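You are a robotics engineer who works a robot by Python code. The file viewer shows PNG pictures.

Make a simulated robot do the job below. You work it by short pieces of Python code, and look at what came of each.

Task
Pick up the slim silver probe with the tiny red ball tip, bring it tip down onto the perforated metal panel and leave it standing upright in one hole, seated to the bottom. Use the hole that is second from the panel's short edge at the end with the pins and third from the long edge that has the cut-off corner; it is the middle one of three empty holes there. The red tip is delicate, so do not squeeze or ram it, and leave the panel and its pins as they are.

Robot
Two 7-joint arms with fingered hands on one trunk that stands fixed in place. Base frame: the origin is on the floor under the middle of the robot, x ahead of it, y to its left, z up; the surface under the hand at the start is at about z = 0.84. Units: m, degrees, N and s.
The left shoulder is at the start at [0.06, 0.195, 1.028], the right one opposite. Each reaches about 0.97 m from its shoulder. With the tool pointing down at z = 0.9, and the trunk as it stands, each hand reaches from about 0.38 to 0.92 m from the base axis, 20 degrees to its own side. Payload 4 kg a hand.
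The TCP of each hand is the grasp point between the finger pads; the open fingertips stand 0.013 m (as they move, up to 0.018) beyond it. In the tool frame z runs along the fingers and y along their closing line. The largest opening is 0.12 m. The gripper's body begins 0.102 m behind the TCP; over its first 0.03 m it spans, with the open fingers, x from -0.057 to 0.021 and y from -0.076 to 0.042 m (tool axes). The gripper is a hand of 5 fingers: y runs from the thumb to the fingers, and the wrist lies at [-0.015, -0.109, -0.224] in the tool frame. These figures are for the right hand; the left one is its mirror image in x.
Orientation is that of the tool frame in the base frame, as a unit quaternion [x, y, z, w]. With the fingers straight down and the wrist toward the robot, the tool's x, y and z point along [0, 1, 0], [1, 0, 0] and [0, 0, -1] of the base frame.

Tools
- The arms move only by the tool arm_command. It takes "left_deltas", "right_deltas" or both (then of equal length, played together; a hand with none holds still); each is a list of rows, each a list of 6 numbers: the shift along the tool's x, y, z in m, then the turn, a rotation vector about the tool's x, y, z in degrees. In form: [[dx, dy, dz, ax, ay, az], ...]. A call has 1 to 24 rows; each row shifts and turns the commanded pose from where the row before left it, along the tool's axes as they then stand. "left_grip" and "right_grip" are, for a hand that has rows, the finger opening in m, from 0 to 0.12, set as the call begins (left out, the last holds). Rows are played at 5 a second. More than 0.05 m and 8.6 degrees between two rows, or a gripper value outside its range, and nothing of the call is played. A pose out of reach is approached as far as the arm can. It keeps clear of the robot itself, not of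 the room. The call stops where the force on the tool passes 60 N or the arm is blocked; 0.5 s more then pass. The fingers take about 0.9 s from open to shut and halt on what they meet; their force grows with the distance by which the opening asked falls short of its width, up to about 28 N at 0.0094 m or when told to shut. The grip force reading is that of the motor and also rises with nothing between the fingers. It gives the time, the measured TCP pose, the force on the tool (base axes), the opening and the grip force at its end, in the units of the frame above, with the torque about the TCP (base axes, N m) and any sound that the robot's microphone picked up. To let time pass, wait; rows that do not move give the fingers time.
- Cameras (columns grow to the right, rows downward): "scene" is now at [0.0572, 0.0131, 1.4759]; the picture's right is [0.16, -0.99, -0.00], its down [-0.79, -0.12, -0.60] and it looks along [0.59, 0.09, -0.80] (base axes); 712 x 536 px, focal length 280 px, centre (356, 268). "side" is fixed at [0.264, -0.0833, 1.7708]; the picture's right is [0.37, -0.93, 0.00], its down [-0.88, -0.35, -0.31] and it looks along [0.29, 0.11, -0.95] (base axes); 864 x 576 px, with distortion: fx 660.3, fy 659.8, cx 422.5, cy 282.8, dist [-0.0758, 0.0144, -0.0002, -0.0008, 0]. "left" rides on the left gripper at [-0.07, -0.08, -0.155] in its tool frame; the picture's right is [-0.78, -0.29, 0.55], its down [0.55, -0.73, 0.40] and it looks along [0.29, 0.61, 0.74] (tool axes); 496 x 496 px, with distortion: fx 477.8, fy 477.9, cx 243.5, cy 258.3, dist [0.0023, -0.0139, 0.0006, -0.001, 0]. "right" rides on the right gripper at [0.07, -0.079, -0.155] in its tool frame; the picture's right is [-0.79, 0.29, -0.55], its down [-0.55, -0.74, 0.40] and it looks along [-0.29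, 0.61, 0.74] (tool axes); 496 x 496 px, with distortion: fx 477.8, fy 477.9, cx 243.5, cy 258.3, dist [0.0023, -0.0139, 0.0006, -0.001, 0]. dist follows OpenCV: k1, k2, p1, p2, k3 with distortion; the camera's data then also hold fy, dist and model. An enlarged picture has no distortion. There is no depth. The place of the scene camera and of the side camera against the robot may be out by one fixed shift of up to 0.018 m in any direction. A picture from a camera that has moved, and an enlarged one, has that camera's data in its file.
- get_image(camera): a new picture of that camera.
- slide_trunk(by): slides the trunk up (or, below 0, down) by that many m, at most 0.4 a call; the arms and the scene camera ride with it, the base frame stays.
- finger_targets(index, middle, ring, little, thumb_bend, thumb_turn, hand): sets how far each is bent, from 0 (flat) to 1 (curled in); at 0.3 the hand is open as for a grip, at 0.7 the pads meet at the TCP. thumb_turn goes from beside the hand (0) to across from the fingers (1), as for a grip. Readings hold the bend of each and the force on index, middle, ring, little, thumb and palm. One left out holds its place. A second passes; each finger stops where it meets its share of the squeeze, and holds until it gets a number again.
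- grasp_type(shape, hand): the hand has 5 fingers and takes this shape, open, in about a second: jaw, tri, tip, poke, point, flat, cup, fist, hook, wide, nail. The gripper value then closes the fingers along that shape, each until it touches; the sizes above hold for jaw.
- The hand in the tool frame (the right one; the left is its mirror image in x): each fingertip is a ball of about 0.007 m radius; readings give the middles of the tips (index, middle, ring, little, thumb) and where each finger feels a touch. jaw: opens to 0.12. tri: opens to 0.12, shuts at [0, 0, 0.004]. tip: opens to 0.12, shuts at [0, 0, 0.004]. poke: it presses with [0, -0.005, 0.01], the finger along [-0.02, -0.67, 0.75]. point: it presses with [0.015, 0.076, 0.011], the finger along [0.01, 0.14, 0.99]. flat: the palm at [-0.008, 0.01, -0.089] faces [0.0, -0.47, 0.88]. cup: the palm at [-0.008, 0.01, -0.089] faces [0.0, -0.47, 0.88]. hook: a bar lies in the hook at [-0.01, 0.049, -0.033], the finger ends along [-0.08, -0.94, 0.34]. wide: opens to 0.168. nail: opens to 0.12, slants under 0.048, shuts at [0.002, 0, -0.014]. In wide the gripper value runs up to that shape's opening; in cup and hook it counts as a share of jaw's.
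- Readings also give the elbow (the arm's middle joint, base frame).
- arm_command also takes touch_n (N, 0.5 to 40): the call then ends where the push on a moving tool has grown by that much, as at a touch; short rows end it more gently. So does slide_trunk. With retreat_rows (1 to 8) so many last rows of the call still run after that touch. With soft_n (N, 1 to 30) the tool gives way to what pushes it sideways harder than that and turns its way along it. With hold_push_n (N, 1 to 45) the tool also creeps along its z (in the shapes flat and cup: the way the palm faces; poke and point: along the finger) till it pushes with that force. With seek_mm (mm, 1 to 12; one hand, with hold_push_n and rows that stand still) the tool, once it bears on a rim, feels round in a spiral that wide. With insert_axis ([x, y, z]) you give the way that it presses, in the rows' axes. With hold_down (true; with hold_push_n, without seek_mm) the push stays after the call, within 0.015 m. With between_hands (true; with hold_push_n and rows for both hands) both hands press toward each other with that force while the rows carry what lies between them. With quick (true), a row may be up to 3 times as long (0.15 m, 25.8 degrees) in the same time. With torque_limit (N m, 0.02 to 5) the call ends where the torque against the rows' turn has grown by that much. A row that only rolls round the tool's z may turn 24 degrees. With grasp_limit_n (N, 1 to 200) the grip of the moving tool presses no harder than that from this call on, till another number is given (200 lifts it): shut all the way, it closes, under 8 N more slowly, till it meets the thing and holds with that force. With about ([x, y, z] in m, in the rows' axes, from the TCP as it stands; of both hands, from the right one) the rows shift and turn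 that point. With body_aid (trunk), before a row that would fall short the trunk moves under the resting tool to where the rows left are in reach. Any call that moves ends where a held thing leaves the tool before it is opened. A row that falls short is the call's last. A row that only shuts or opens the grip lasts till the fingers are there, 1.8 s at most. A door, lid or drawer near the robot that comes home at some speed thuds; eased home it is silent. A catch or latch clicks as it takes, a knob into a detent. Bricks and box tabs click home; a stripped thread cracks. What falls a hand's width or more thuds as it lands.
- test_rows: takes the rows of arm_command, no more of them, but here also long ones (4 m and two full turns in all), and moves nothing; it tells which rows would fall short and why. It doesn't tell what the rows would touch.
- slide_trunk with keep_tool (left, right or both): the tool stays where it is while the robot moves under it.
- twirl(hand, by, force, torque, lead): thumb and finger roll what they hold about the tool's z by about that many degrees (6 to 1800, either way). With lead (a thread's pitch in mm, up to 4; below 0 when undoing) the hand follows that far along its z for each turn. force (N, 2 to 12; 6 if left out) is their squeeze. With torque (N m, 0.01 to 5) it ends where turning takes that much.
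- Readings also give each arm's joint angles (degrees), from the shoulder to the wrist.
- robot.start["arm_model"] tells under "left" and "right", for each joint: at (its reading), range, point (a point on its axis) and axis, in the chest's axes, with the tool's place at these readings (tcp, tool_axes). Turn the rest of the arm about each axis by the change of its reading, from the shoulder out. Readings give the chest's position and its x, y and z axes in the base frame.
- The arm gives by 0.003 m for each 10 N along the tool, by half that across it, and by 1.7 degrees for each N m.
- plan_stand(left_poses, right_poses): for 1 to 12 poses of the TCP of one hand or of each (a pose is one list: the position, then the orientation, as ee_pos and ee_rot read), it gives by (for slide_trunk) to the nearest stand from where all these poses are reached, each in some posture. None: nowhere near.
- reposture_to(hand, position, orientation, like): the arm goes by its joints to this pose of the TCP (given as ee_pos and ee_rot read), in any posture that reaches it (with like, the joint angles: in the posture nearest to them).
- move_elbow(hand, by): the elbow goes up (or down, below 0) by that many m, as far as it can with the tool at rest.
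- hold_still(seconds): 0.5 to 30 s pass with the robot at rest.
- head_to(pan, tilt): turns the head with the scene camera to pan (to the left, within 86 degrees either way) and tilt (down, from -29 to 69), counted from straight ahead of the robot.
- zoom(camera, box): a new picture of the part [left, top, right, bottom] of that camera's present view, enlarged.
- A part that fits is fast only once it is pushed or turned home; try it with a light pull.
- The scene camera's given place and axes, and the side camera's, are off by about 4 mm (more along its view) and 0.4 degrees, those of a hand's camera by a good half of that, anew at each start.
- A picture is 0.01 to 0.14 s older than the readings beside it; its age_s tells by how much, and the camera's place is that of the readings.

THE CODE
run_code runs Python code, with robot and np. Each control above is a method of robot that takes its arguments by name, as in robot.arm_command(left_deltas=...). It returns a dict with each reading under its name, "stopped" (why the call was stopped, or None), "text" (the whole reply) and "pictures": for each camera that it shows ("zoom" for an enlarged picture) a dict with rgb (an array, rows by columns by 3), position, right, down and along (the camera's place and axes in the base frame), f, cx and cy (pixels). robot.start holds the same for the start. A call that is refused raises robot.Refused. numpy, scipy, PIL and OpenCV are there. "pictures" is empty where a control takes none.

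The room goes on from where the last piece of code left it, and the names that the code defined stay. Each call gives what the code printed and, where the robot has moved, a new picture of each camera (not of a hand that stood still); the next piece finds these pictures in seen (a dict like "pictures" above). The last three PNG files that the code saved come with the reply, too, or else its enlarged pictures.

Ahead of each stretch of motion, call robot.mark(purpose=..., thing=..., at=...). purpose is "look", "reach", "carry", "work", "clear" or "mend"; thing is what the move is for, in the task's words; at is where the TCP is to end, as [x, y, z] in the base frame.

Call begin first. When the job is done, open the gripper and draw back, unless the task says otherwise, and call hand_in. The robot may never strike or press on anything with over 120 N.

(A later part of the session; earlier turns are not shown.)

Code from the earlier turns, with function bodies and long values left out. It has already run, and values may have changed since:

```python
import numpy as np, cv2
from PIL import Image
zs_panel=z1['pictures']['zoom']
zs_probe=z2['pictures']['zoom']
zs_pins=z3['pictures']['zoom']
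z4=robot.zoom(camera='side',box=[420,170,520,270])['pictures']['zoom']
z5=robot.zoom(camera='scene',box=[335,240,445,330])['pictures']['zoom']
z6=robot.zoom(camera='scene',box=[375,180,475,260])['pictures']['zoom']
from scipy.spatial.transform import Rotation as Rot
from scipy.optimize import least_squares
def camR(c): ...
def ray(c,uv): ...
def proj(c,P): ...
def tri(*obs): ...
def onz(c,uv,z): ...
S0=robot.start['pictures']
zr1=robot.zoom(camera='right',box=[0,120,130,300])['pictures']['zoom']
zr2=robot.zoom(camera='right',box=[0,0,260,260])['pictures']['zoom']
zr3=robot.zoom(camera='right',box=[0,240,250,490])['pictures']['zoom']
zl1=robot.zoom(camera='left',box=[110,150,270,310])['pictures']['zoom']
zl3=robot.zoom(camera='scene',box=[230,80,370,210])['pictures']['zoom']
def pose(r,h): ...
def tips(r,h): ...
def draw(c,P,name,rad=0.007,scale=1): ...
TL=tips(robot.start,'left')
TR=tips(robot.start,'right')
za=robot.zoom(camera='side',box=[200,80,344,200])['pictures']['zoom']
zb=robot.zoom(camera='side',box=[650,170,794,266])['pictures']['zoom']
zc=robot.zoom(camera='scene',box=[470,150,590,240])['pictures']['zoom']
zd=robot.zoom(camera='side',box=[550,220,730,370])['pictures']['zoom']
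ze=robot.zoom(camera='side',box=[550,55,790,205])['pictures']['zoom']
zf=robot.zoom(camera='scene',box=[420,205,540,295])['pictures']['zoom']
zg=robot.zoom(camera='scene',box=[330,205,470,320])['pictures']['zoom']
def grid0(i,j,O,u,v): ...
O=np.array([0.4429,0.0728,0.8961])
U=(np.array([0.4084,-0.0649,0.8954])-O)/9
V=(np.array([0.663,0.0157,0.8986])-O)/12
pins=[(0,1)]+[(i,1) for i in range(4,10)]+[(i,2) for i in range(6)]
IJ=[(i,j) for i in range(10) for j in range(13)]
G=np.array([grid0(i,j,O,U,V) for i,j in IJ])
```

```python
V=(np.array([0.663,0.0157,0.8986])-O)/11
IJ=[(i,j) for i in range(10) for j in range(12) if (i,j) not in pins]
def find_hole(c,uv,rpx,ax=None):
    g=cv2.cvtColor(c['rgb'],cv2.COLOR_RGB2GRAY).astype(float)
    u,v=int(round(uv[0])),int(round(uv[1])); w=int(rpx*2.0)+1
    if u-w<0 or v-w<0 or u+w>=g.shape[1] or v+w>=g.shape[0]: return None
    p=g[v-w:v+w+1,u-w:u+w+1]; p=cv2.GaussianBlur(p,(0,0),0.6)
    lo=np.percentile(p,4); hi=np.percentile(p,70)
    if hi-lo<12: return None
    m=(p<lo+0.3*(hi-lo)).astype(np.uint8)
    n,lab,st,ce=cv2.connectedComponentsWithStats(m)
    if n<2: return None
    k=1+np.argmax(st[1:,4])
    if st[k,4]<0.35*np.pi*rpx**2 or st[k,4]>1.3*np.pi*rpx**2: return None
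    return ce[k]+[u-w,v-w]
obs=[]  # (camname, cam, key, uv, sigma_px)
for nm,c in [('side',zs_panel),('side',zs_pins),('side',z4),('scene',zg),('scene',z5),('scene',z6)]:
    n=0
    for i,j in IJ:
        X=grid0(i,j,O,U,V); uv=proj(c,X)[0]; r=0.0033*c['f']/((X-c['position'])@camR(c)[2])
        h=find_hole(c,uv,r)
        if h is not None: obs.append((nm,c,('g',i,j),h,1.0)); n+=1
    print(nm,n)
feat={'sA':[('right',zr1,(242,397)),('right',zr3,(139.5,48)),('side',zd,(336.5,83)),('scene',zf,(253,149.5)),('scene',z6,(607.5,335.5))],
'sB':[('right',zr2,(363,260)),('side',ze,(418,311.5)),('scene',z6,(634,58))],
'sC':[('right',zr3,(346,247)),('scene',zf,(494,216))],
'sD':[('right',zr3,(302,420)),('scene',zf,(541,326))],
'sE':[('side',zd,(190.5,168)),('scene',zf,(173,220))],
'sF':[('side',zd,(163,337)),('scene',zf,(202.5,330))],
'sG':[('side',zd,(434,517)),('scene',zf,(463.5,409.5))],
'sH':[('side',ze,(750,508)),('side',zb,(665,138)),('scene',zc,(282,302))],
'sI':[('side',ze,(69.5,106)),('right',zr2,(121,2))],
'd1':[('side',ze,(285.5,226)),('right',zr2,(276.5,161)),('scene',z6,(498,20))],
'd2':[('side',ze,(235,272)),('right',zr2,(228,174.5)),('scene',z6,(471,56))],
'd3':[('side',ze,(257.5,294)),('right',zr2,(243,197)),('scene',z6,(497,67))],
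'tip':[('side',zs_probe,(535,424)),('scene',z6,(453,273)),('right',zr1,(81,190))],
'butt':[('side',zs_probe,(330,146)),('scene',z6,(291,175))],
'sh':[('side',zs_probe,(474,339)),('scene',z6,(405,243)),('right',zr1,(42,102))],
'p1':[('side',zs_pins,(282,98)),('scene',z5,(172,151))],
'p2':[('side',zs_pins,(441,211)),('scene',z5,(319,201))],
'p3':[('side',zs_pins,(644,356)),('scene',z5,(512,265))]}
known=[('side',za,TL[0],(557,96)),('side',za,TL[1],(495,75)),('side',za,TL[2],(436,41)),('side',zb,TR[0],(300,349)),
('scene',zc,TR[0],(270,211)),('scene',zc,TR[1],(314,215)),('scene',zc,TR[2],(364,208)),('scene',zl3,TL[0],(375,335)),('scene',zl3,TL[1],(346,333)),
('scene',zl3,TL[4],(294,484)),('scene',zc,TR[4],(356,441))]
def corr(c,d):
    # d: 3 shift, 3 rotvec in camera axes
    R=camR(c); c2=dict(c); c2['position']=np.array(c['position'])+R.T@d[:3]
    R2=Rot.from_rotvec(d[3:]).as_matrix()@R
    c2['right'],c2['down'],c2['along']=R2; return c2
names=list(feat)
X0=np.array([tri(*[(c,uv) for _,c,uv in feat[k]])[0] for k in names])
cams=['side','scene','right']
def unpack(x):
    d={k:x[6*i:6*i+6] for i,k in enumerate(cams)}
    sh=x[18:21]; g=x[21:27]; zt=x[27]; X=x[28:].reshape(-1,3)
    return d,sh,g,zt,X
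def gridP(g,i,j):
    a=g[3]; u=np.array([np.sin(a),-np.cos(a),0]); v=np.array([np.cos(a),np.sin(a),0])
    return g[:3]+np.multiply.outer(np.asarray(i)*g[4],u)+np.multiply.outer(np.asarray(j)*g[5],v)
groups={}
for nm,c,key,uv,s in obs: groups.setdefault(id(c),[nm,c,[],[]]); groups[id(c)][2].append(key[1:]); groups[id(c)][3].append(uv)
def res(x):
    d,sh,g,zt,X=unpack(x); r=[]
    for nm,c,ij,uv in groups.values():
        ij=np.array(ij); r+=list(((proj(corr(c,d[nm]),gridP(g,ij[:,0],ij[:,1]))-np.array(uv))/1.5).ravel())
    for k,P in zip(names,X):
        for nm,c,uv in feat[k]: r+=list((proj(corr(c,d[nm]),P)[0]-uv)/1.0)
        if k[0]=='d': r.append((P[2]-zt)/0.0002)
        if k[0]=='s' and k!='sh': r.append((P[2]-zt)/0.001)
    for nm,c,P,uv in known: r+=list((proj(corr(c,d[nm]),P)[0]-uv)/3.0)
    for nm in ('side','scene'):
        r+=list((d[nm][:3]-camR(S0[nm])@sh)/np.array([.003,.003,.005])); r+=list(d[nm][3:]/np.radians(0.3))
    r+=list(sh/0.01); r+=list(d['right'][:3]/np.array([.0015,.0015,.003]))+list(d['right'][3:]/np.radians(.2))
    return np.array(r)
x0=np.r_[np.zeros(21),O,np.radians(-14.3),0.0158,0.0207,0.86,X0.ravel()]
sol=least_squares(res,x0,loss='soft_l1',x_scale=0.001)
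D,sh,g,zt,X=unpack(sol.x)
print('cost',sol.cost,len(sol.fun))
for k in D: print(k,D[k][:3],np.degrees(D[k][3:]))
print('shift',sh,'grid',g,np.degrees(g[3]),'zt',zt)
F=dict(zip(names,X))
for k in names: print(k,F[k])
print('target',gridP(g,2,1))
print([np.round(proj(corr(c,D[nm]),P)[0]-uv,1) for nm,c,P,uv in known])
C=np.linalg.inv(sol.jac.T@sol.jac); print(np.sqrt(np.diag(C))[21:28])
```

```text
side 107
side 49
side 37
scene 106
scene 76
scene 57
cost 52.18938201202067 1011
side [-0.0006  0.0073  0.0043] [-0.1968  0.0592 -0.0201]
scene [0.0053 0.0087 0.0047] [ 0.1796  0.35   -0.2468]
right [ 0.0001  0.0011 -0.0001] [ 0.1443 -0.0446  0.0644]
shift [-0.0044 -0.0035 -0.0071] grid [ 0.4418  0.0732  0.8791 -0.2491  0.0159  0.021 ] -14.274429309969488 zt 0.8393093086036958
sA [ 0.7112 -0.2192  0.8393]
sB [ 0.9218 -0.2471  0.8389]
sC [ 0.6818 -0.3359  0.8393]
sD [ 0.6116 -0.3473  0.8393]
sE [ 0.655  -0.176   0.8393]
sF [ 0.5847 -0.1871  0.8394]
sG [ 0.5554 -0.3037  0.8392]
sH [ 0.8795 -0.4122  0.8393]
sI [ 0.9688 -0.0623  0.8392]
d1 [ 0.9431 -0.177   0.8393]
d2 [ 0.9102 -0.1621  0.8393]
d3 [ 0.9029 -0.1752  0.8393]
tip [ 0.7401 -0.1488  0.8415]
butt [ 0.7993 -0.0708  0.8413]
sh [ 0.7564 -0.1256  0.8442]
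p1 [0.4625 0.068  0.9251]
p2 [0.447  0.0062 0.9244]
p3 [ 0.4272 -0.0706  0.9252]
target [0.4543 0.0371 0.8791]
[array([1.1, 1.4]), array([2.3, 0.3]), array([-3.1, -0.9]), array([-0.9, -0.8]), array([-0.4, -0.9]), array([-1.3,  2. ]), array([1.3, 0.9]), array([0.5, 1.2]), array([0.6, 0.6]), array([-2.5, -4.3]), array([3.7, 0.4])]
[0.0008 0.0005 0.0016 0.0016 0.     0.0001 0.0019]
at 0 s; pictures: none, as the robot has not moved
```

```python
AM=robot.start['arm_model']
def fk(q,h='left',chest=None,full=False):
    m=AM[h]; T=np.eye(4); pts=[]
    for k in range(7):
        a=np.array(m['axis'][k]);a=a/np.linalg.norm(a);p=np.array(m['point'][k])
        pts.append((T@np.r_[p,1])[:3])
        R=Rot.from_rotvec(a*np.radians(q[k]-m['at'][k])).as_matrix()
        A=np.eye(4);A[:3,:3]=R;A[:3,3]=p-R@p; T=T@A
    P=(T@np.r_[m['tcp'],1])[:3]; Rt=T[:3,:3]@np.array(m['tool_axes']).T
    c=np.array(robot.start['chest position']) if chest is None else chest
    Rc=np.array(robot.start['chest axes']).T
    if full: return c+Rc@P,Rc@Rt,c+np.array(pts)@Rc.T
    return c+Rc@P,Rc@Rt
def ik(P,R,q0,h='left',chest=None,w=0.0005):
    rg=np.array(AM[h]['range']); q0=np.clip(q0,rg[:,0]+2.1,rg[:,1]-2.1)
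    def f(q):
        p,r=fk(q,h,chest)
        return np.r_[(p-P)*10,Rot.from_matrix(r@R.T).as_rotvec()*2,w*np.radians(q-q0)*10]
    s=least_squares(f,q0,bounds=(rg[:,0]+2,rg[:,1]-2))
    return s.x,np.linalg.norm(s.fun[:3])/10,np.degrees(np.linalg.norm(s.fun[3:6])/2)
tdir=F['tip']-F['butt'];tdir[2]=0;tdir/=np.linalg.norm(tdir)
def Rpick(th,tdir=tdir):
    th=np.radians(th); z=np.array([0,0,-1.])*np.cos(th)+tdir*np.sin(th); x=-tdir*np.cos(th)+np.array([0,0,-1.])*np.sin(th)
    return np.c_[x,np.cross(z,x),z]
def Rins(th,phi):
    th=np.radians(th);hd=np.array([np.cos(np.radians(phi)),np.sin(np.radians(phi)),0]);up=np.array([0,0,1.])
    z=hd*np.cos(th)-up*np.sin(th); x=up*np.cos(th)+hd*np.sin(th)
    return np.c_[x,np.cross(z,x),z]
q0=np.array(robot.start['left_joint angles'])
from scipy.spatial.transform import Slerp
def follow(p0,R0,p1,R1,q,n=10,chest=None):
    sl=Slerp([0,1],Rot.from_matrix([R0,R1]));e=0
    for s in np.linspace(0,1,n+1)[1:]:
        q,ep,er=ik(p0+(p1-p0)*s,sl(s).as_matrix(),q,chest=chest); e=max(e,ep)
    return q,ep,er
pL,RL=pose(robot.start,'left')
tgt=gridP(g,2,1)
for th in (0,15,20,25):
    R=Rpick(th); P=F['butt']+tdir*0.01+R[:,2]*0.01
    q,ep,er=follow(pL,RL,P,R,q0)
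    print('pick',th,q.round(0),round(ep,4),round(er,2),fk(q,full=True)[2][3], robot.plan_stand(left_poses=[list(P)+list(Rot.from_matrix(R).as_quat())])['text'])
    if th in (15,20):
      for phi in (-30,-45,-60,-75,-90):
        R2=Rins(th,phi);P2=tgt+[0,0,0.15]+R2[:,2]*0.01
        q2,ep,er=follow(P+[0,0,0.1],R,P2,R2,q); q3,ep3,er3=follow(P2,R2,P2-[0,0,.095],R2,q2,4)
        print('   ins',phi,q2.round(0),round(ep,4),round(er,2),q3.round(0),round(ep3,4),fk(q3,full=True)[2][3])
zh=robot.zoom(camera='side',box=[400,340,496,420])['pictures']['zoom']
im=zh['rgb'].astype(float); im=np.clip(im*3,0,255).astype(np.uint8)
Image.fromarray(cv2.resize(im[130:430,200:650],None,fx=2,fy=2,interpolation=cv2.INTER_CUBIC)).save('a.png')
im=zs_probe['rgb'][120:450,290:570]
Image.fromarray(cv2.resize(im,None,fx=3,fy=3,interpolation=cv2.INTER_CUBIC)).save('b.png')
```

```text
pick 0 [-10.  70.  25.  56. -49.  35.   6.] 0.0 0.0 [0.3953 0.1566 1.1379] by: 0.0
pick 15 [ -5.  77.  37.  40. -36.  46.  -8.] 0.0 0.0 [0.4065 0.1596 1.0959] by: None
   ins -30 [  86.   45.  111.  145.    7.    8. -147.] 0.0 0.0 [  78.   53.   89.  145.   11.    4. -170.] 0.0014 [0.1571 0.5182 1.1337]
   ins -45 [  77.   81.  110.  144.  -51.   38. -105.] 0.0 0.0 [  82.   80.   94.  145.  -50.   31. -121.] 0.0 [0.148  0.5326 0.9714]
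   ins -60 [  70.   87.  112.  131.  -37.   57. -120.] 0.0 0.0 [  76.   93.   99.  133.  -44.   57. -129.] 0.0 [0.1846 0.501  0.902 ]
   ins -75 [  62.   89.  111.  119.  -29.   74. -129.] 0.0 0.0 [  67.   96.  102.  121.  -36.   75. -137.] 0.0 [0.231  0.4747 0.8951]
   ins -90 [  53.   91.  111.  106.  -24.   90. -134.] 0.0 0.0 [  58.   98.  103.  108.  -31.   91. -141.] 0.0 [0.2779 0.4414 0.8973]
pick 20 [ -5.  80.  41.  32. -34.  52. -11.] 0.0 0.0 [0.4087 0.1504 1.0772] by: None
   ins -30 [  84.   48.   88.  145. -162.  -12.    5.] 0.0062 2.15 [  78.   58.   69.  145. -162.   -9.  -13.] 0.0121 [0.1581 0.5284 1.0929]
   ins -45 [  77.   73.  111.  142.  -44.   37. -105.] 0.0 0.0 [  80.   78.   95.  145.  -52.   33. -114.] 0.0 [0.158  0.5322 0.987 ]
   ins -60 [  69.   80.  111.  130.  -33.   57. -119.] 0.0 0.0 [  74.   86.   99.  132.  -40.   55. -127.] 0.0 [0.1947 0.5112 0.945 ]
   ins -75 [  61.   83.  110.  117.  -27.   74. -128.] 0.0 0.0 [  66.   90.  100.  120.  -34.   73. -135.] 0.0 [0.2392 0.4844 0.9318]
   ins -90 [  52.   85.  109.  105.  -23.   90. -133.] 0.0 0.0 [  57.   92.  101.  108.  -30.   90. -140.] 0.0 [0.2845 0.45   0.9288]
pick 25 [ -4.  87.  63.  22. -50.  60. -12.] 0.0 0.01 [0.4096 0.1373 1.0496] by: None
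at 0 s; pictures: scene, side, a.png, b.png
```

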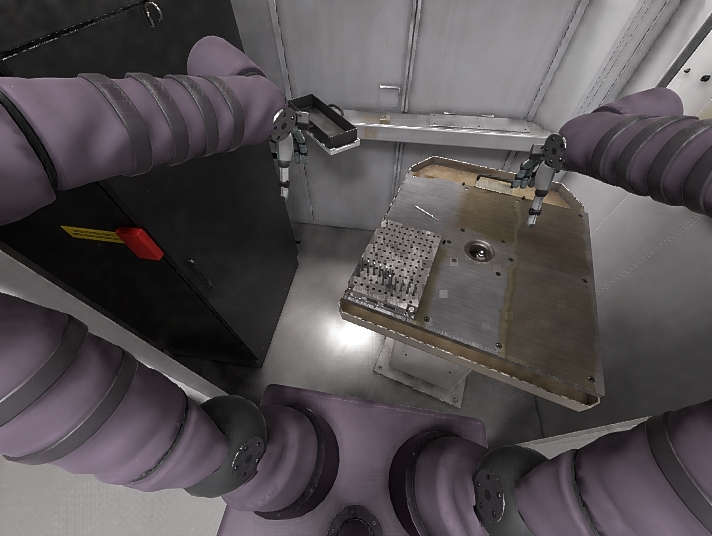

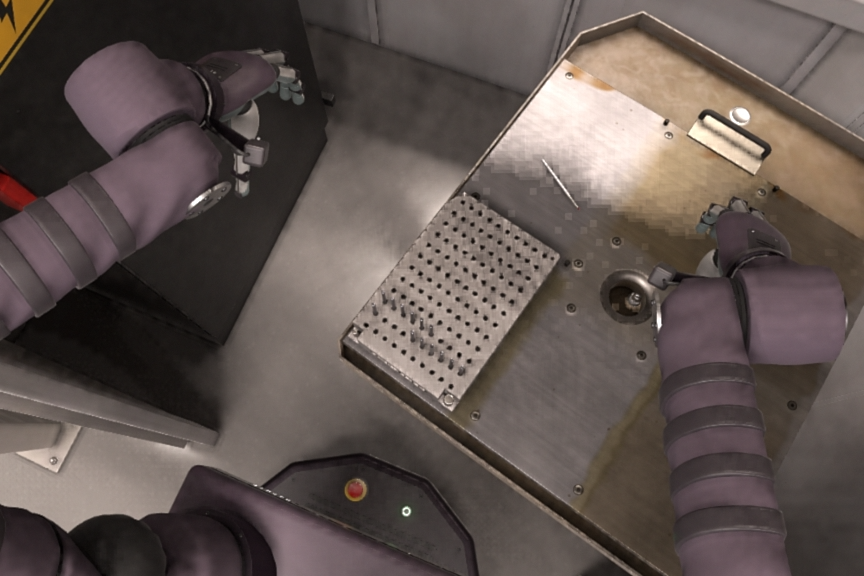

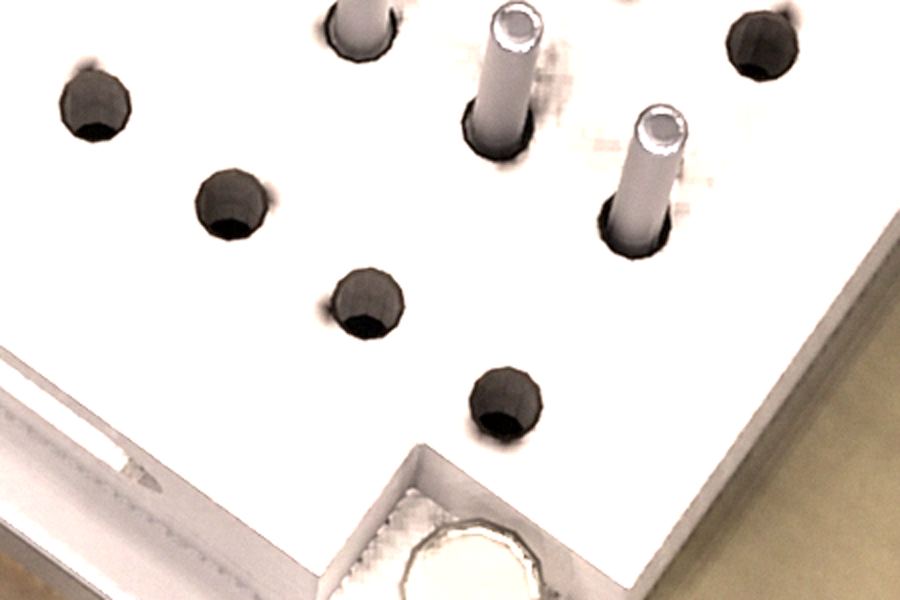

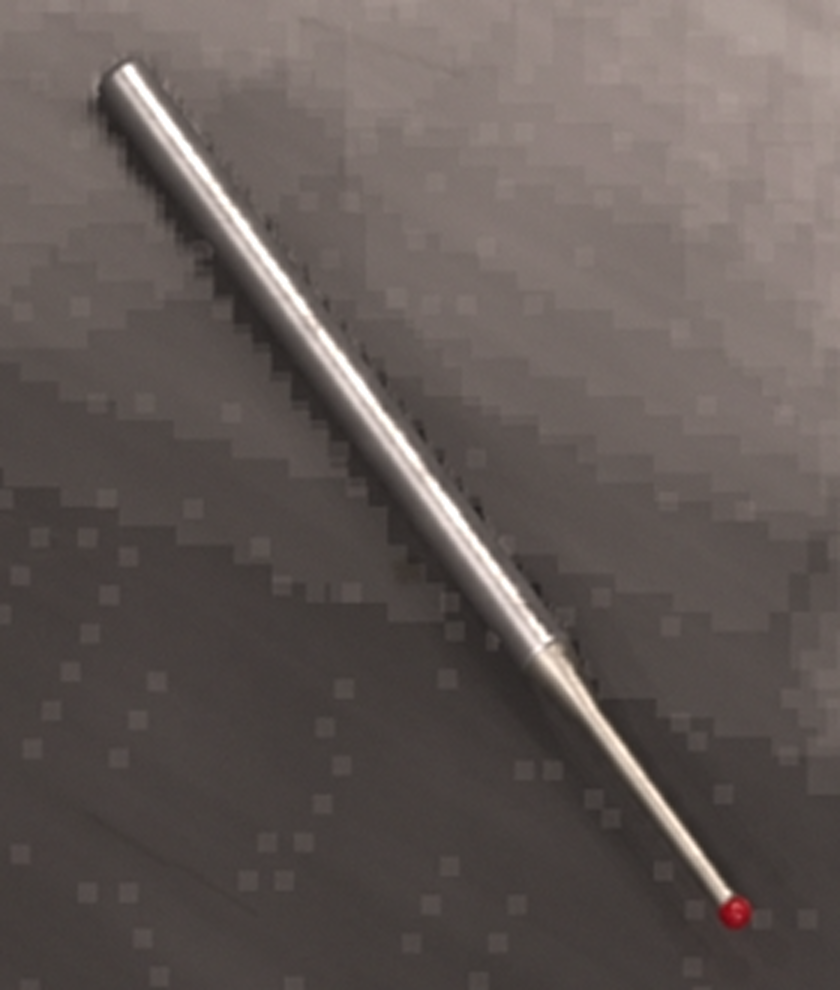

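```python
print(zh['f'])
def row(p0,R0,p1,R1):
    return list(R0.T@(p1-p0))+list(np.degrees(Rot.from_matrix(R0.T@R1).as_rotvec()))
def rows_of(poses):
    return [[float(v) for v in row(*a,*b)] for a,b in zip(poses[:-1],poses[1:])]
for th in (0,8,12,15,20):
    R=Rpick(th); P=F['butt']+tdir*0.01+R[:,2]*0.01
    r=robot.test_rows(left_deltas=rows_of([(pL,RL),(P+[0,0,0.06],R),(P,R)]))
    print(th,r['text'])
    print('   ',robot.plan_stand(left_poses=[list(P)+list(Rot.from_matrix(R).as_quat())])['text'])
print(r.keys())
```

```text
4713.8
0 every row is in reach
left fingertips at the last pose, as now bent (base frame): [[0.842, -0.123, 0.827], [0.852, -0.11, 0.827], [0.863, -0.097, 0.832], [0.873, -0.086, 0.85], [0.739, -0.037, 0.83]]
    by: 0.0
8 every row is in reach
left fingertips at the last pose, as now bent (base frame): [[0.84, -0.125, 0.828], [0.851, -0.111, 0.826], [0.862, -0.098, 0.828], [0.873, -0.085, 0.844], [0.738, -0.039, 0.83]]
    by: None
12 every row is in reach
left fingertips at the last pose, as now bent (base frame): [[0.84, -0.126, 0.828], [0.85, -0.112, 0.825], [0.861, -0.099, 0.826], [0.873, -0.085, 0.841], [0.737, -0.039, 0.83]]
    by: None
15 every row is in reach
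left fingertips at the last pose, as now bent (base frame): [[0.839, -0.126, 0.829], [0.849, -0.113, 0.824], [0.861, -0.1, 0.825], [0.873, -0.085, 0.838], [0.737, -0.04, 0.83]]
    by: None
20 every row is in reach
left fingertips at the last pose, as now bent (base frame): [[0.839, -0.127, 0.83], [0.848, -0.115, 0.824], [0.86, -0.101, 0.823], [0.873, -0.086, 0.835], [0.736, -0.041, 0.831]]
    by: None
dict_keys(['stopped', 'text', 'every row is in reach', 'left fingertips at the last pose, as now bent (base frame)', 'pictures'])
at 0 s; pictures: scene, side
```

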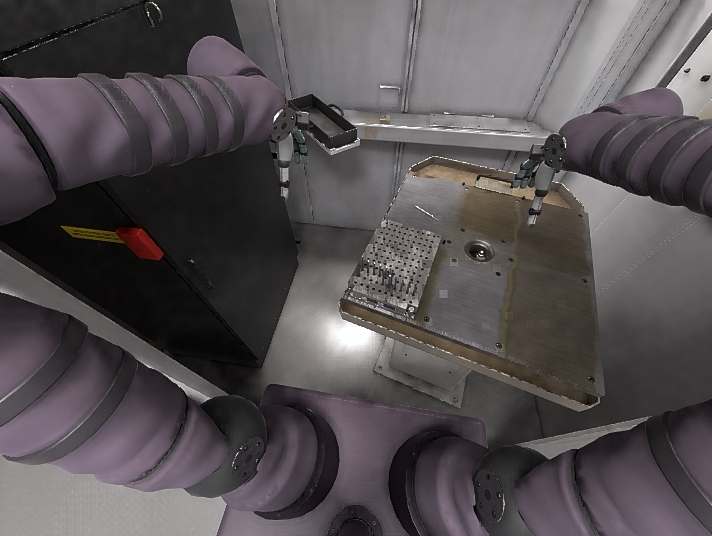

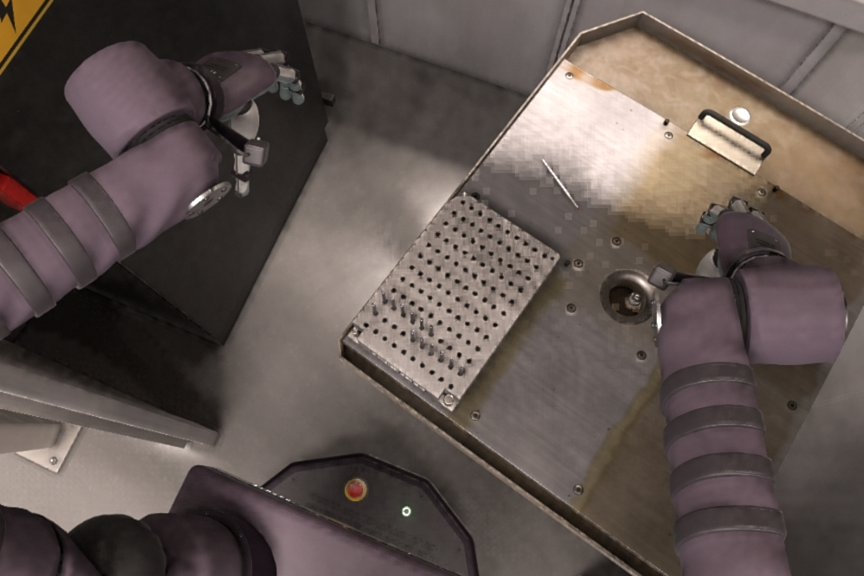

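```python
for th in (0,15):
    R=Rpick(th); P=F['butt']+tdir*0.01+R[:,2]*0.01
    for phi in (-30,-45,-55,-65,-80,-95):
        R2=Rins(th,phi);P2=tgt+[0,0,0.15]+R2[:,2]*0.01
        r=robot.test_rows(left_deltas=rows_of([(pL,RL),(P+[0,0,0.06],R),(P,R),(P+[0,0,0.1],R),(P2,R2),(P2-[0,0,0.092],R2)]))
        print(th,phi,r['text'].split('left fingertips')[0])
print(robot.start['text'][-600:])
```

```text
0 -30 left hand would fall short: row 4, 5 (row 4: joint 4, 5 at its end (1 is at the shoulder); short by 0.069 m and 22.0 degrees; another posture of the arm reaches the last pose; with body_aid the robot looks for a place from which the rows are in reach)

0 -45 every row is in reach

0 -55 every row is in reach

0 -65 every row is in reach

0 -80 every row is in reach

0 -95 every row is in reach

15 -30 every row is in reach

15 -45 every row is in reach

15 -55 every row is in reach

15 -65 every row is in reach

15 -80 every row is in reach

15 -95 every row is in reach

r_gap: 0.1198
right_grip_force: 0.1
right_shape: jaw
right_bend: [0.3, 0.3, 0.3, 0.3, 0.3, 0.97]
right_finger forces: [0.1, 0.1, 0.0, 0.0, 0.0, 0.0]
right_fingertips: [[0.006, 0.0677, 0.0045], [-0.0107, 0.0666, 0.0052], [-0.0286, 0.0676, 0.0001], [-0.0433, 0.0695, -0.0183], [-0.0001, -0.067, 0.0023]]
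right_joint angles: [-0.9, 5.4, 4.5, 109.3, -37.3, 33.5, 24.3]
right_elbow: [0.132, -0.3099, 1.3543]
trunk travel left (down, up): [-0.45, 0.14]
chest position: [0.002, -0.0006, 1.0278]
chest axes: [[1.0, -0.0002, -0.0014], [0.0002, 1.0, 0.0001], [0.0014, -0.0001, 1.0]]
head pan, tilt: [8.9, 53.0]
at 0 s; pictures: scene, side
```

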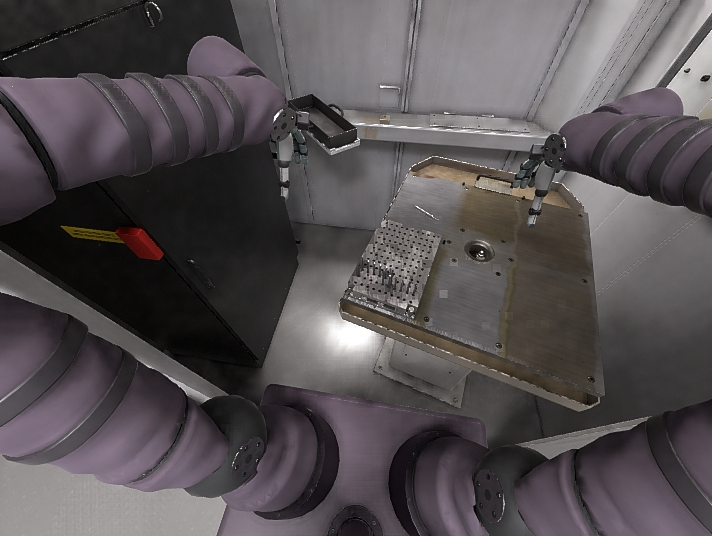

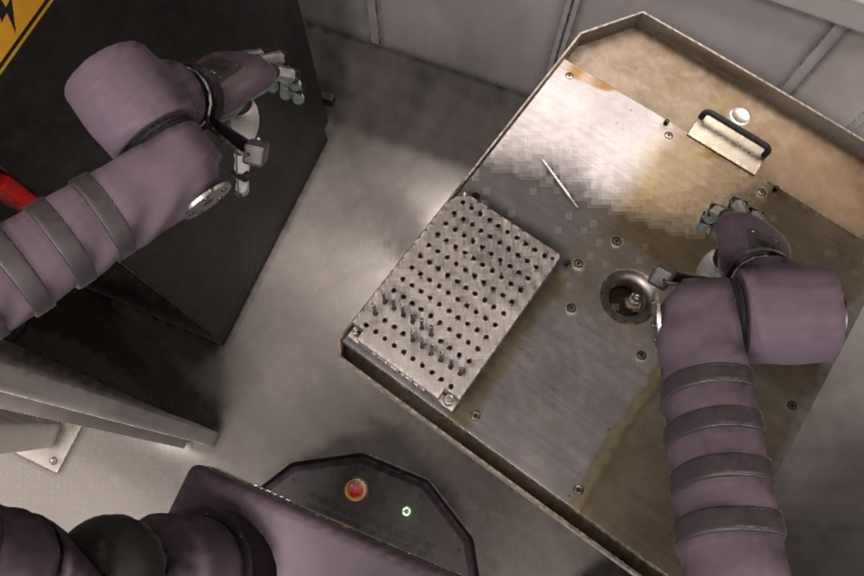

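```python
robot.mark(purpose='reach',thing='probe',at=[0.792,-0.081,0.835])
r=robot.grasp_type(shape='nail',hand='left')
print(r['text'])
```

```text
time: 0.9
left_ee_pos: [0.5555, 0.2289, 1.0956]
left_ee_rot: [0.707, 0.707, -0.001, 0.0]
left_contact_force: [0.1, 1.4, -0.4]
left_wrist_torque: [-0.01, 0.04, 0.03]
left_finger_gap: 0.1202
left_grip_force: 0.0
left_shape: nail
left_bend: [0.3, 0.92, 0.92, 0.93, 0.3, 0.97]
left_finger forces: [0.0, 0.0, 0.0, 0.0, 0.0, 0.0]
left_fingertips: [[-0.0001, 0.0664, 0.005], [0.0086, -0.0067, -0.0538], [0.0244, -0.0116, -0.0603], [0.0384, -0.0122, -0.0669], [-0.0005, -0.0676, 0.0014]]
left_joint angles: [-12.7, -1.4, 2.5, 113.9, -40.1, 40.8, 33.2]
left_elbow: [0.0896, 0.3101, 1.3627]
right_ee_pos: [0.597, -0.2852, 1.0514]
right_ee_rot: [0.707, 0.707, 0.0, -0.001]
right_contact_force: [-0.6, 0.8, 0.2]
right_wrist_torque: [0.02, -0.01, 0.04]
right_finger_gap: 0.1198
right_grip_force: 0.0
right_shape: jaw
right_bend: [0.3, 0.3, 0.3, 0.3, 0.3, 0.97]
right_finger forces: [0.0, 0.0, 0.1, 0.0, 0.1, 0.0]
right_fingertips: [[0.006, 0.0677, 0.0045], [-0.0107, 0.0666, 0.0052], [-0.0286, 0.0676, 0.0001], [-0.0433, 0.0695, -0.0183], [-0.0001, -0.067, 0.0023]]
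right_joint angles: [-0.9, 5.5, 4.5, 109.1, -37.2, 33.6, 24.1]
right_elbow: [0.1292, -0.3123, 1.3568]
trunk travel left (down, up): [-0.45, 0.14]
chest position: [0.0016, -0.0005, 1.0278]
chest axes: [[1.0, 0.0, -0.0014], [0.0, 1.0, 0.0001], [0.0014, -0.0001, 1.0]]
head pan, tilt: [8.9, 53.0]
at 1 s; pictures: scene, side
```

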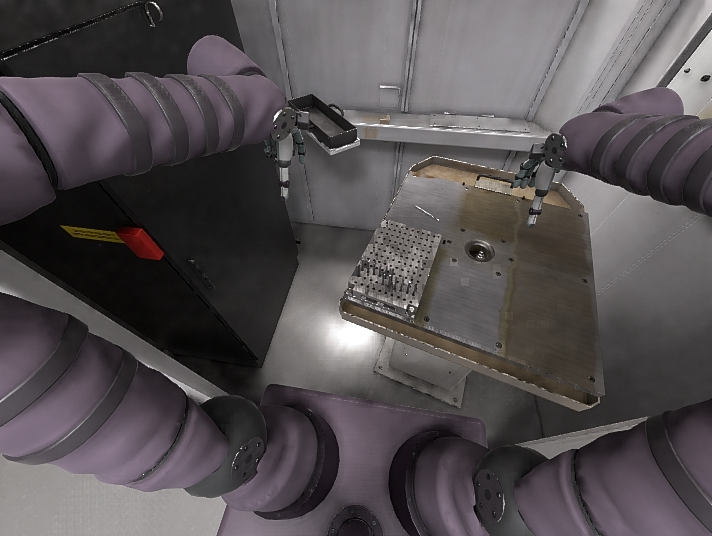

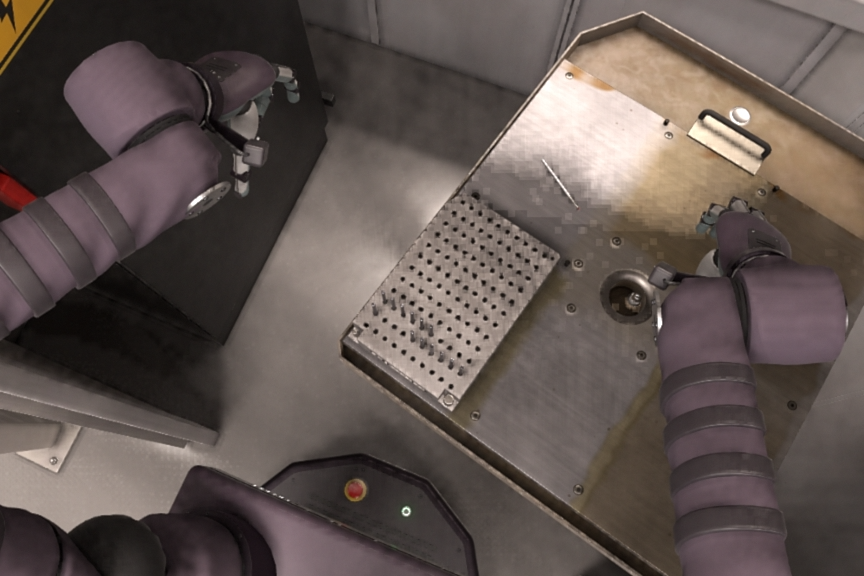

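```python
def ease(n,a=0.25):
    s=(np.arange(n)+0.5)/n; v=np.minimum(1,np.minimum(s,1-s)/a+0.08); return np.cumsum(v)/v.sum()
def path(p0,R0,ctrl,R1,n,rs=(0,1),a=0.25):
    pts=np.array([p0]+list(ctrl),float)
    def bez(t):
        q=pts.copy()
        while len(q)>1: q=q[:-1]*(1-t)+q[1:]*t
        return q[0]
    ts=np.linspace(0,1,200);B=np.array([bez(t) for t in ts]);L=np.r_[0,np.cumsum(np.linalg.norm(np.diff(B,axis=0),axis=1))]
    sl=Slerp([0,1],Rot.from_matrix([R0,R1]));out=[(p0,R0)]
    for s in ease(n,a):
        s=min(s,1.0)
        t=np.interp(s*L[-1],L,ts) if L[-1]>1e-9 else s
        out.append((bez(t),sl(float(np.clip((s-rs[0])/(rs[1]-rs[0]),0,1))).as_matrix()))
    return out
def chk(rows):
    a=np.array(rows);return len(a),np.linalg.norm(a[:,:3],axis=1).max().round(4),np.linalg.norm(a[:,3:],axis=1).max().round(2)
def show(r,keys=('ee_pos','ee_rot','contact_force','wrist_torque','finger_gap','grip_force','bend','finger forces','fingertips','joint angles','elbow')):
    print('t',r.get('time'),'stopped',r['stopped'],'chest',r.get('chest position'))
    for k in keys: print(' ',k,r.get('left_'+k))
    ex=[l for l in r['text'].split('\n') if not l.startswith(('left_','right_','time','trunk travel','chest','head pan'))]
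    print(ex)
pL,RL=pose(r,'left')
Rp=Rpick(15)
Gp=F['butt']+tdir*0.011; Gp[2]=0.8418
pin_t=np.array([-0.002,0,-0.010])
Ph=Gp-Rp@pin_t+[0,0,0.04]
ps=path(pL,RL,[np.array([0.74,-0.02,1.02]),Ph],Rp,15,rs=(0,0.9))
rows=rows_of(ps);print(chk(rows),Ph)
print(robot.test_rows(left_deltas=rows)['text'])
r=robot.arm_command(left_deltas=rows,left_grip=0.015)
cmd=(Ph.copy(),Rp.copy())
show(r); rh=r
p,R=pose(r,'left');print(p-Ph,np.degrees(Rot.from_matrix(R@Rp.T).as_rotvec()))
```

```text
(15, np.float64(0.0388), np.float64(3.74)) [ 0.7922 -0.08    0.8716]
every row is in reach
left fingertips at the last pose, as now bent (base frame): [[0.844, -0.121, 0.867], [0.799, -0.058, 0.922], [0.806, -0.042, 0.923], [0.815, -0.029, 0.928], [0.738, -0.039, 0.871]]
t 4.5 stopped None chest [0.0025, -0.0006, 1.028]
  ee_pos [0.7925, -0.0798, 0.872]
  ee_rot [0.889, 0.44, -0.117, 0.056]
  contact_force [-0.3, -0.3, -1.1]
  wrist_torque [-0.03, 0.01, 0.05]
  finger_gap 0.016
  grip_force 0.0
  bend [0.72, 0.93, 0.95, 0.96, 0.53, 1.0]
  finger forces [0.0, 0.0, 0.1, 0.1, 0.1, 0.0]
  fingertips [[-0.0009, 0.015, -0.0123], [0.0081, -0.0071, -0.0564], [0.0239, -0.0094, -0.0659], [0.0368, -0.0111, -0.0731], [-0.0005, -0.0158, -0.0137]]
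  joint angles [-9.1, 73.6, 30.8, 36.8, -27.6, 49.5, -10.0]
  elbow [0.4005, 0.1472, 1.1164]
["left joints allow a turn about the tool's z of: [10.0, -60.0]"]
[0.0003 0.0002 0.0004] [ 0.198   0.0933 -0.163 ]
at 4 s; pictures: scene, left, side
```

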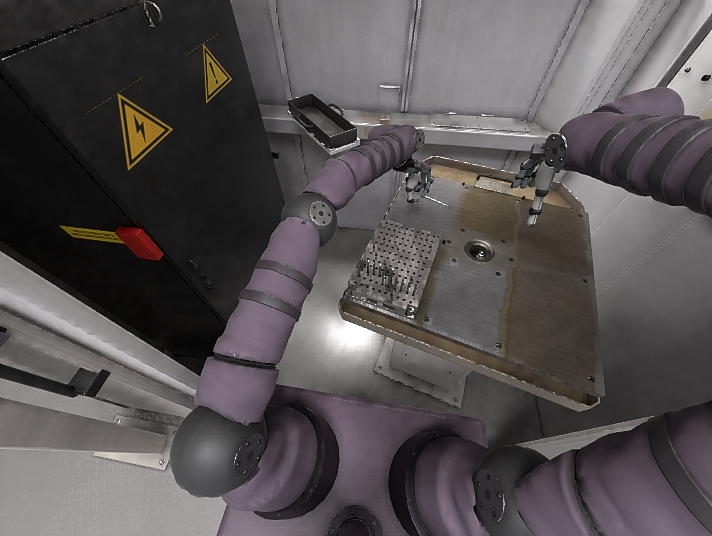

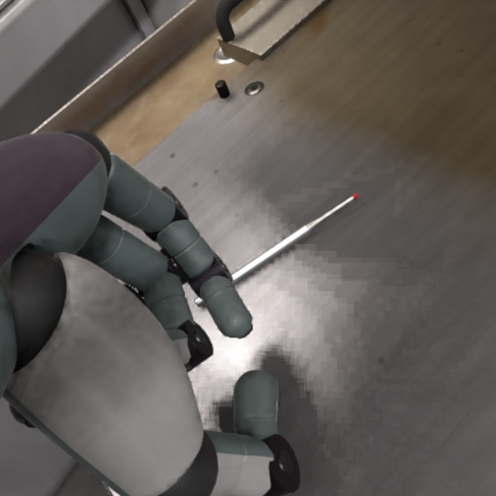

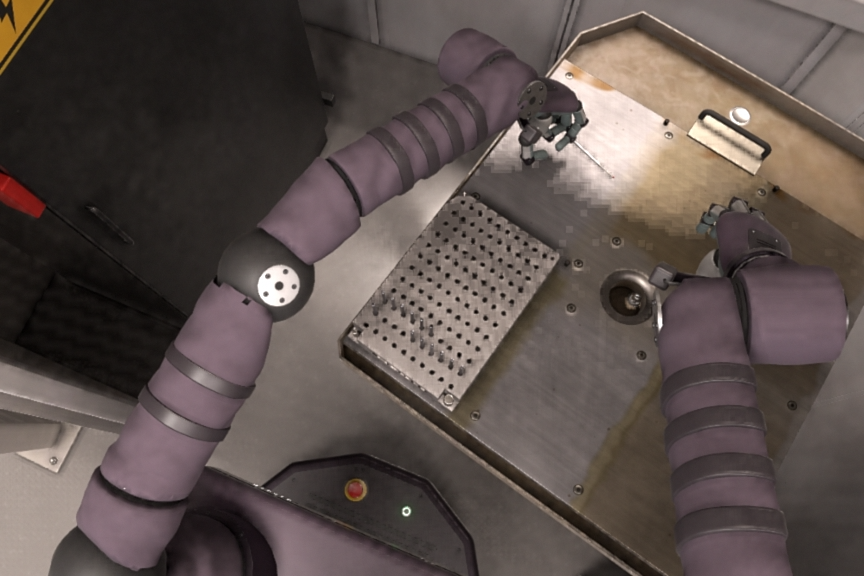

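```python
import time
Lh=seen['left']
a1=robot.zoom(camera='side',box=[510,95,654,191]); ya=a1['pictures']['zoom']
time.sleep(1.0)
a2=robot.zoom(camera='side',box=[510,95,654,191]); ya2=a2['pictures']['zoom']
yb=robot.zoom(camera='left',box=[170,150,400,380])['pictures']['zoom']
yc=robot.zoom(camera='scene',box=[380,150,480,230])['pictures']['zoom']
def red(c,box=None):
    im=c['rgb'].astype(float); m=(im[...,0]>1.9*im[...,1])&(im[...,0]>1.7*im[...,2])&(im[...,0]>50)
    if box is not None:
        mm=np.zeros_like(m);mm[box[1]:box[3],box[0]:box[2]]=1;m&=mm
    n,lab,st,ce=cv2.connectedComponentsWithStats(cv2.morphologyEx(m.astype(np.uint8),cv2.MORPH_CLOSE,np.ones((3,3))))
    if n<2: return None
    k=1+np.argmax(st[1:,4]); return ce[k],st[k,2:5]
print(a1['text'],a2['text'])
print(red(ya),red(ya2),red(yb),red(yc))
```

```text
5.83 times; it has an f, cx and cy of its own 5.83 times; it has an f, cx and cy of its own
(array([611.8721, 492.9535]), array([11, 11, 86], dtype=int32)) (array([611.8721, 492.9535]), array([11, 11, 86], dtype=int32)) (array([398.7938,  99.2784]), array([12, 12, 97], dtype=int32)) (array([488.4 , 379.56]), array([ 6,  6, 25], dtype=int32))
at 4 s; pictures: 057_zoom.png, 058_zoom.png, 059_zoom.png
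```

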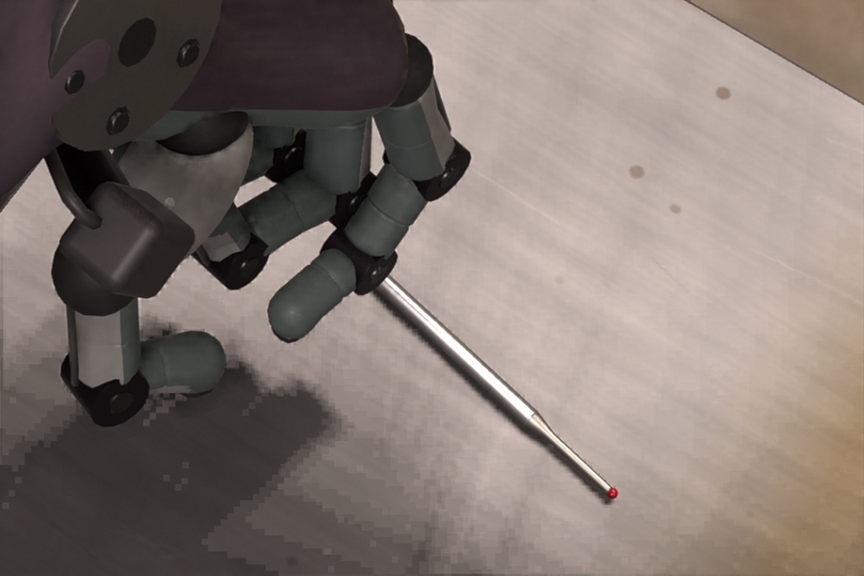

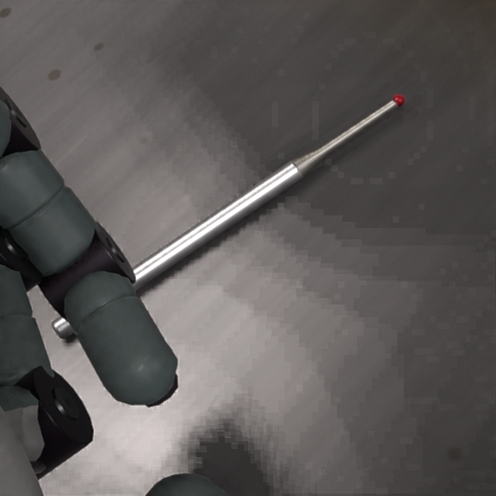

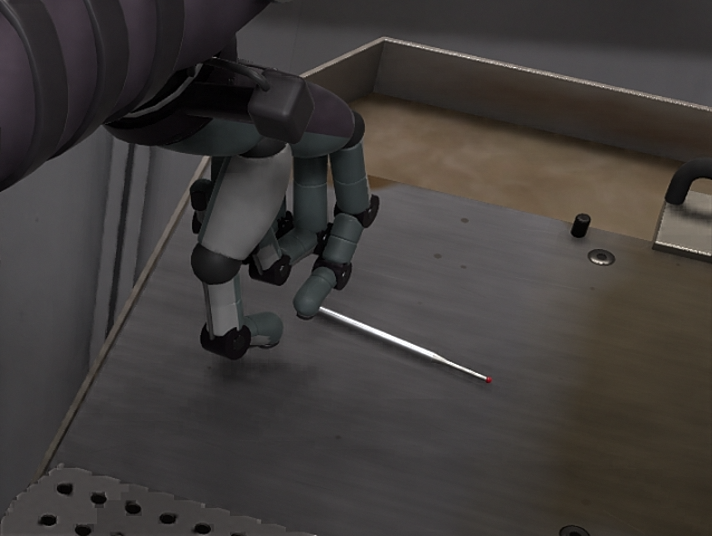

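```python
yd=robot.zoom(camera='left',box=[140,50,300,210])['pictures']['zoom']
ye=robot.zoom(camera='left',box=[200,290,320,410])['pictures']['zoom']
yf=robot.zoom(camera='scene',box=[398,176,438,210])['pictures']['zoom']
cs=lambda c:corr(c,D['side']); cc=lambda c:corr(c,D['scene'])
print('marks in side now',proj(cs(ya),np.array([F['d1'],F['d2'],F['d3']])))
print('marks in scene now',proj(cc(yc),np.array([F['d1'],F['d2'],F['d3'],F['sB']])))
print('marks in left',proj(yd,np.array([F['d1'],F['d2'],F['d3'],F['sB']])))
print('tip',tri((cs(ya),red(ya)[0]),(cc(yc),red(yc)[0])),tri((cs(ya),red(ya)[0]),(yb,red(yb)[0])),onz(cs(ya),red(ya)[0],0.8415),onz(yb,red(yb)[0],0.8415))
print('shoulder',onz(cs(ya),(533,418),0.8418),onz(yb,(296,169),0.8418))
print('shaft',onz(cs(ya),(385,284),0.8418),'butt',onz(yb,(57,329),0.8418))
T=tips(rh,'left');print(T[[0,4]],proj(cs(ya),T[[0,4]]),proj(cc(yc),T[[0,4]]),proj(ye,T[[0,4]]))
p,R=pose(rh,'left')
for nm,a,b in [('thumbIP',(104,392),(226,341)),('idxDIP',(360,259),(332,273)),('idxPIP',(436,168),(360,208))]:
    X=tri((cs(ya),a),(cc(yc),b));print(nm,X,R.T@(X[0]-p))
```

```text
marks in side now [[722.5344  92.8745]
 [636.4137 171.7659]
 [675.0375 208.9539]]
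marks in scene now [[464.0167 219.8608]
 [437.1945 255.5968]
 [463.0813 266.556 ]
 [600.6656 257.242 ]]
marks in left [[ 94.9605 329.0627]
 [165.4459 417.8827]
 [229.2378 378.0761]
 [347.4115 122.7884]]
tip (array([ 0.8117, -0.1838,  0.842 ]), [0.0, 0.0]) (array([ 0.8099, -0.1834,  0.8442]), [0.0004, 0.0004]) [ 0.812  -0.1838  0.8415] [ 0.8108 -0.185   0.8415]
shoulder [ 0.8254 -0.1577  0.8418] [ 0.824  -0.1579  0.8418]
shaft [ 0.8495 -0.1085  0.8418] butt [ 0.8548 -0.0967  0.8418]
[[ 0.8058 -0.0871  0.8841]
 [ 0.7818 -0.0678  0.8854]] [[290.3697 310.9862]
 [190.709  360.4739]] [[306.0077 300.0698]
 [264.5124 326.3768]] [[126.2305 129.2888]
 [214.9496 432.4837]]
thumbIP (array([ 0.762 , -0.05  ,  0.8907]), [0.0003, 0.0003]) [ 0.0002 -0.0424 -0.0193]
idxDIP (array([ 0.826 , -0.099 ,  0.8857]), [0.0001, 0.0001]) [ 0.0013  0.0383 -0.0147]
idxPIP (array([ 0.8409, -0.1077,  0.9129]), [0.0008, 0.0008]) [-0.0036  0.0552 -0.0415]
at 4 s; pictures: 060_zoom.png, 061_zoom.png, 062_zoom.png
```

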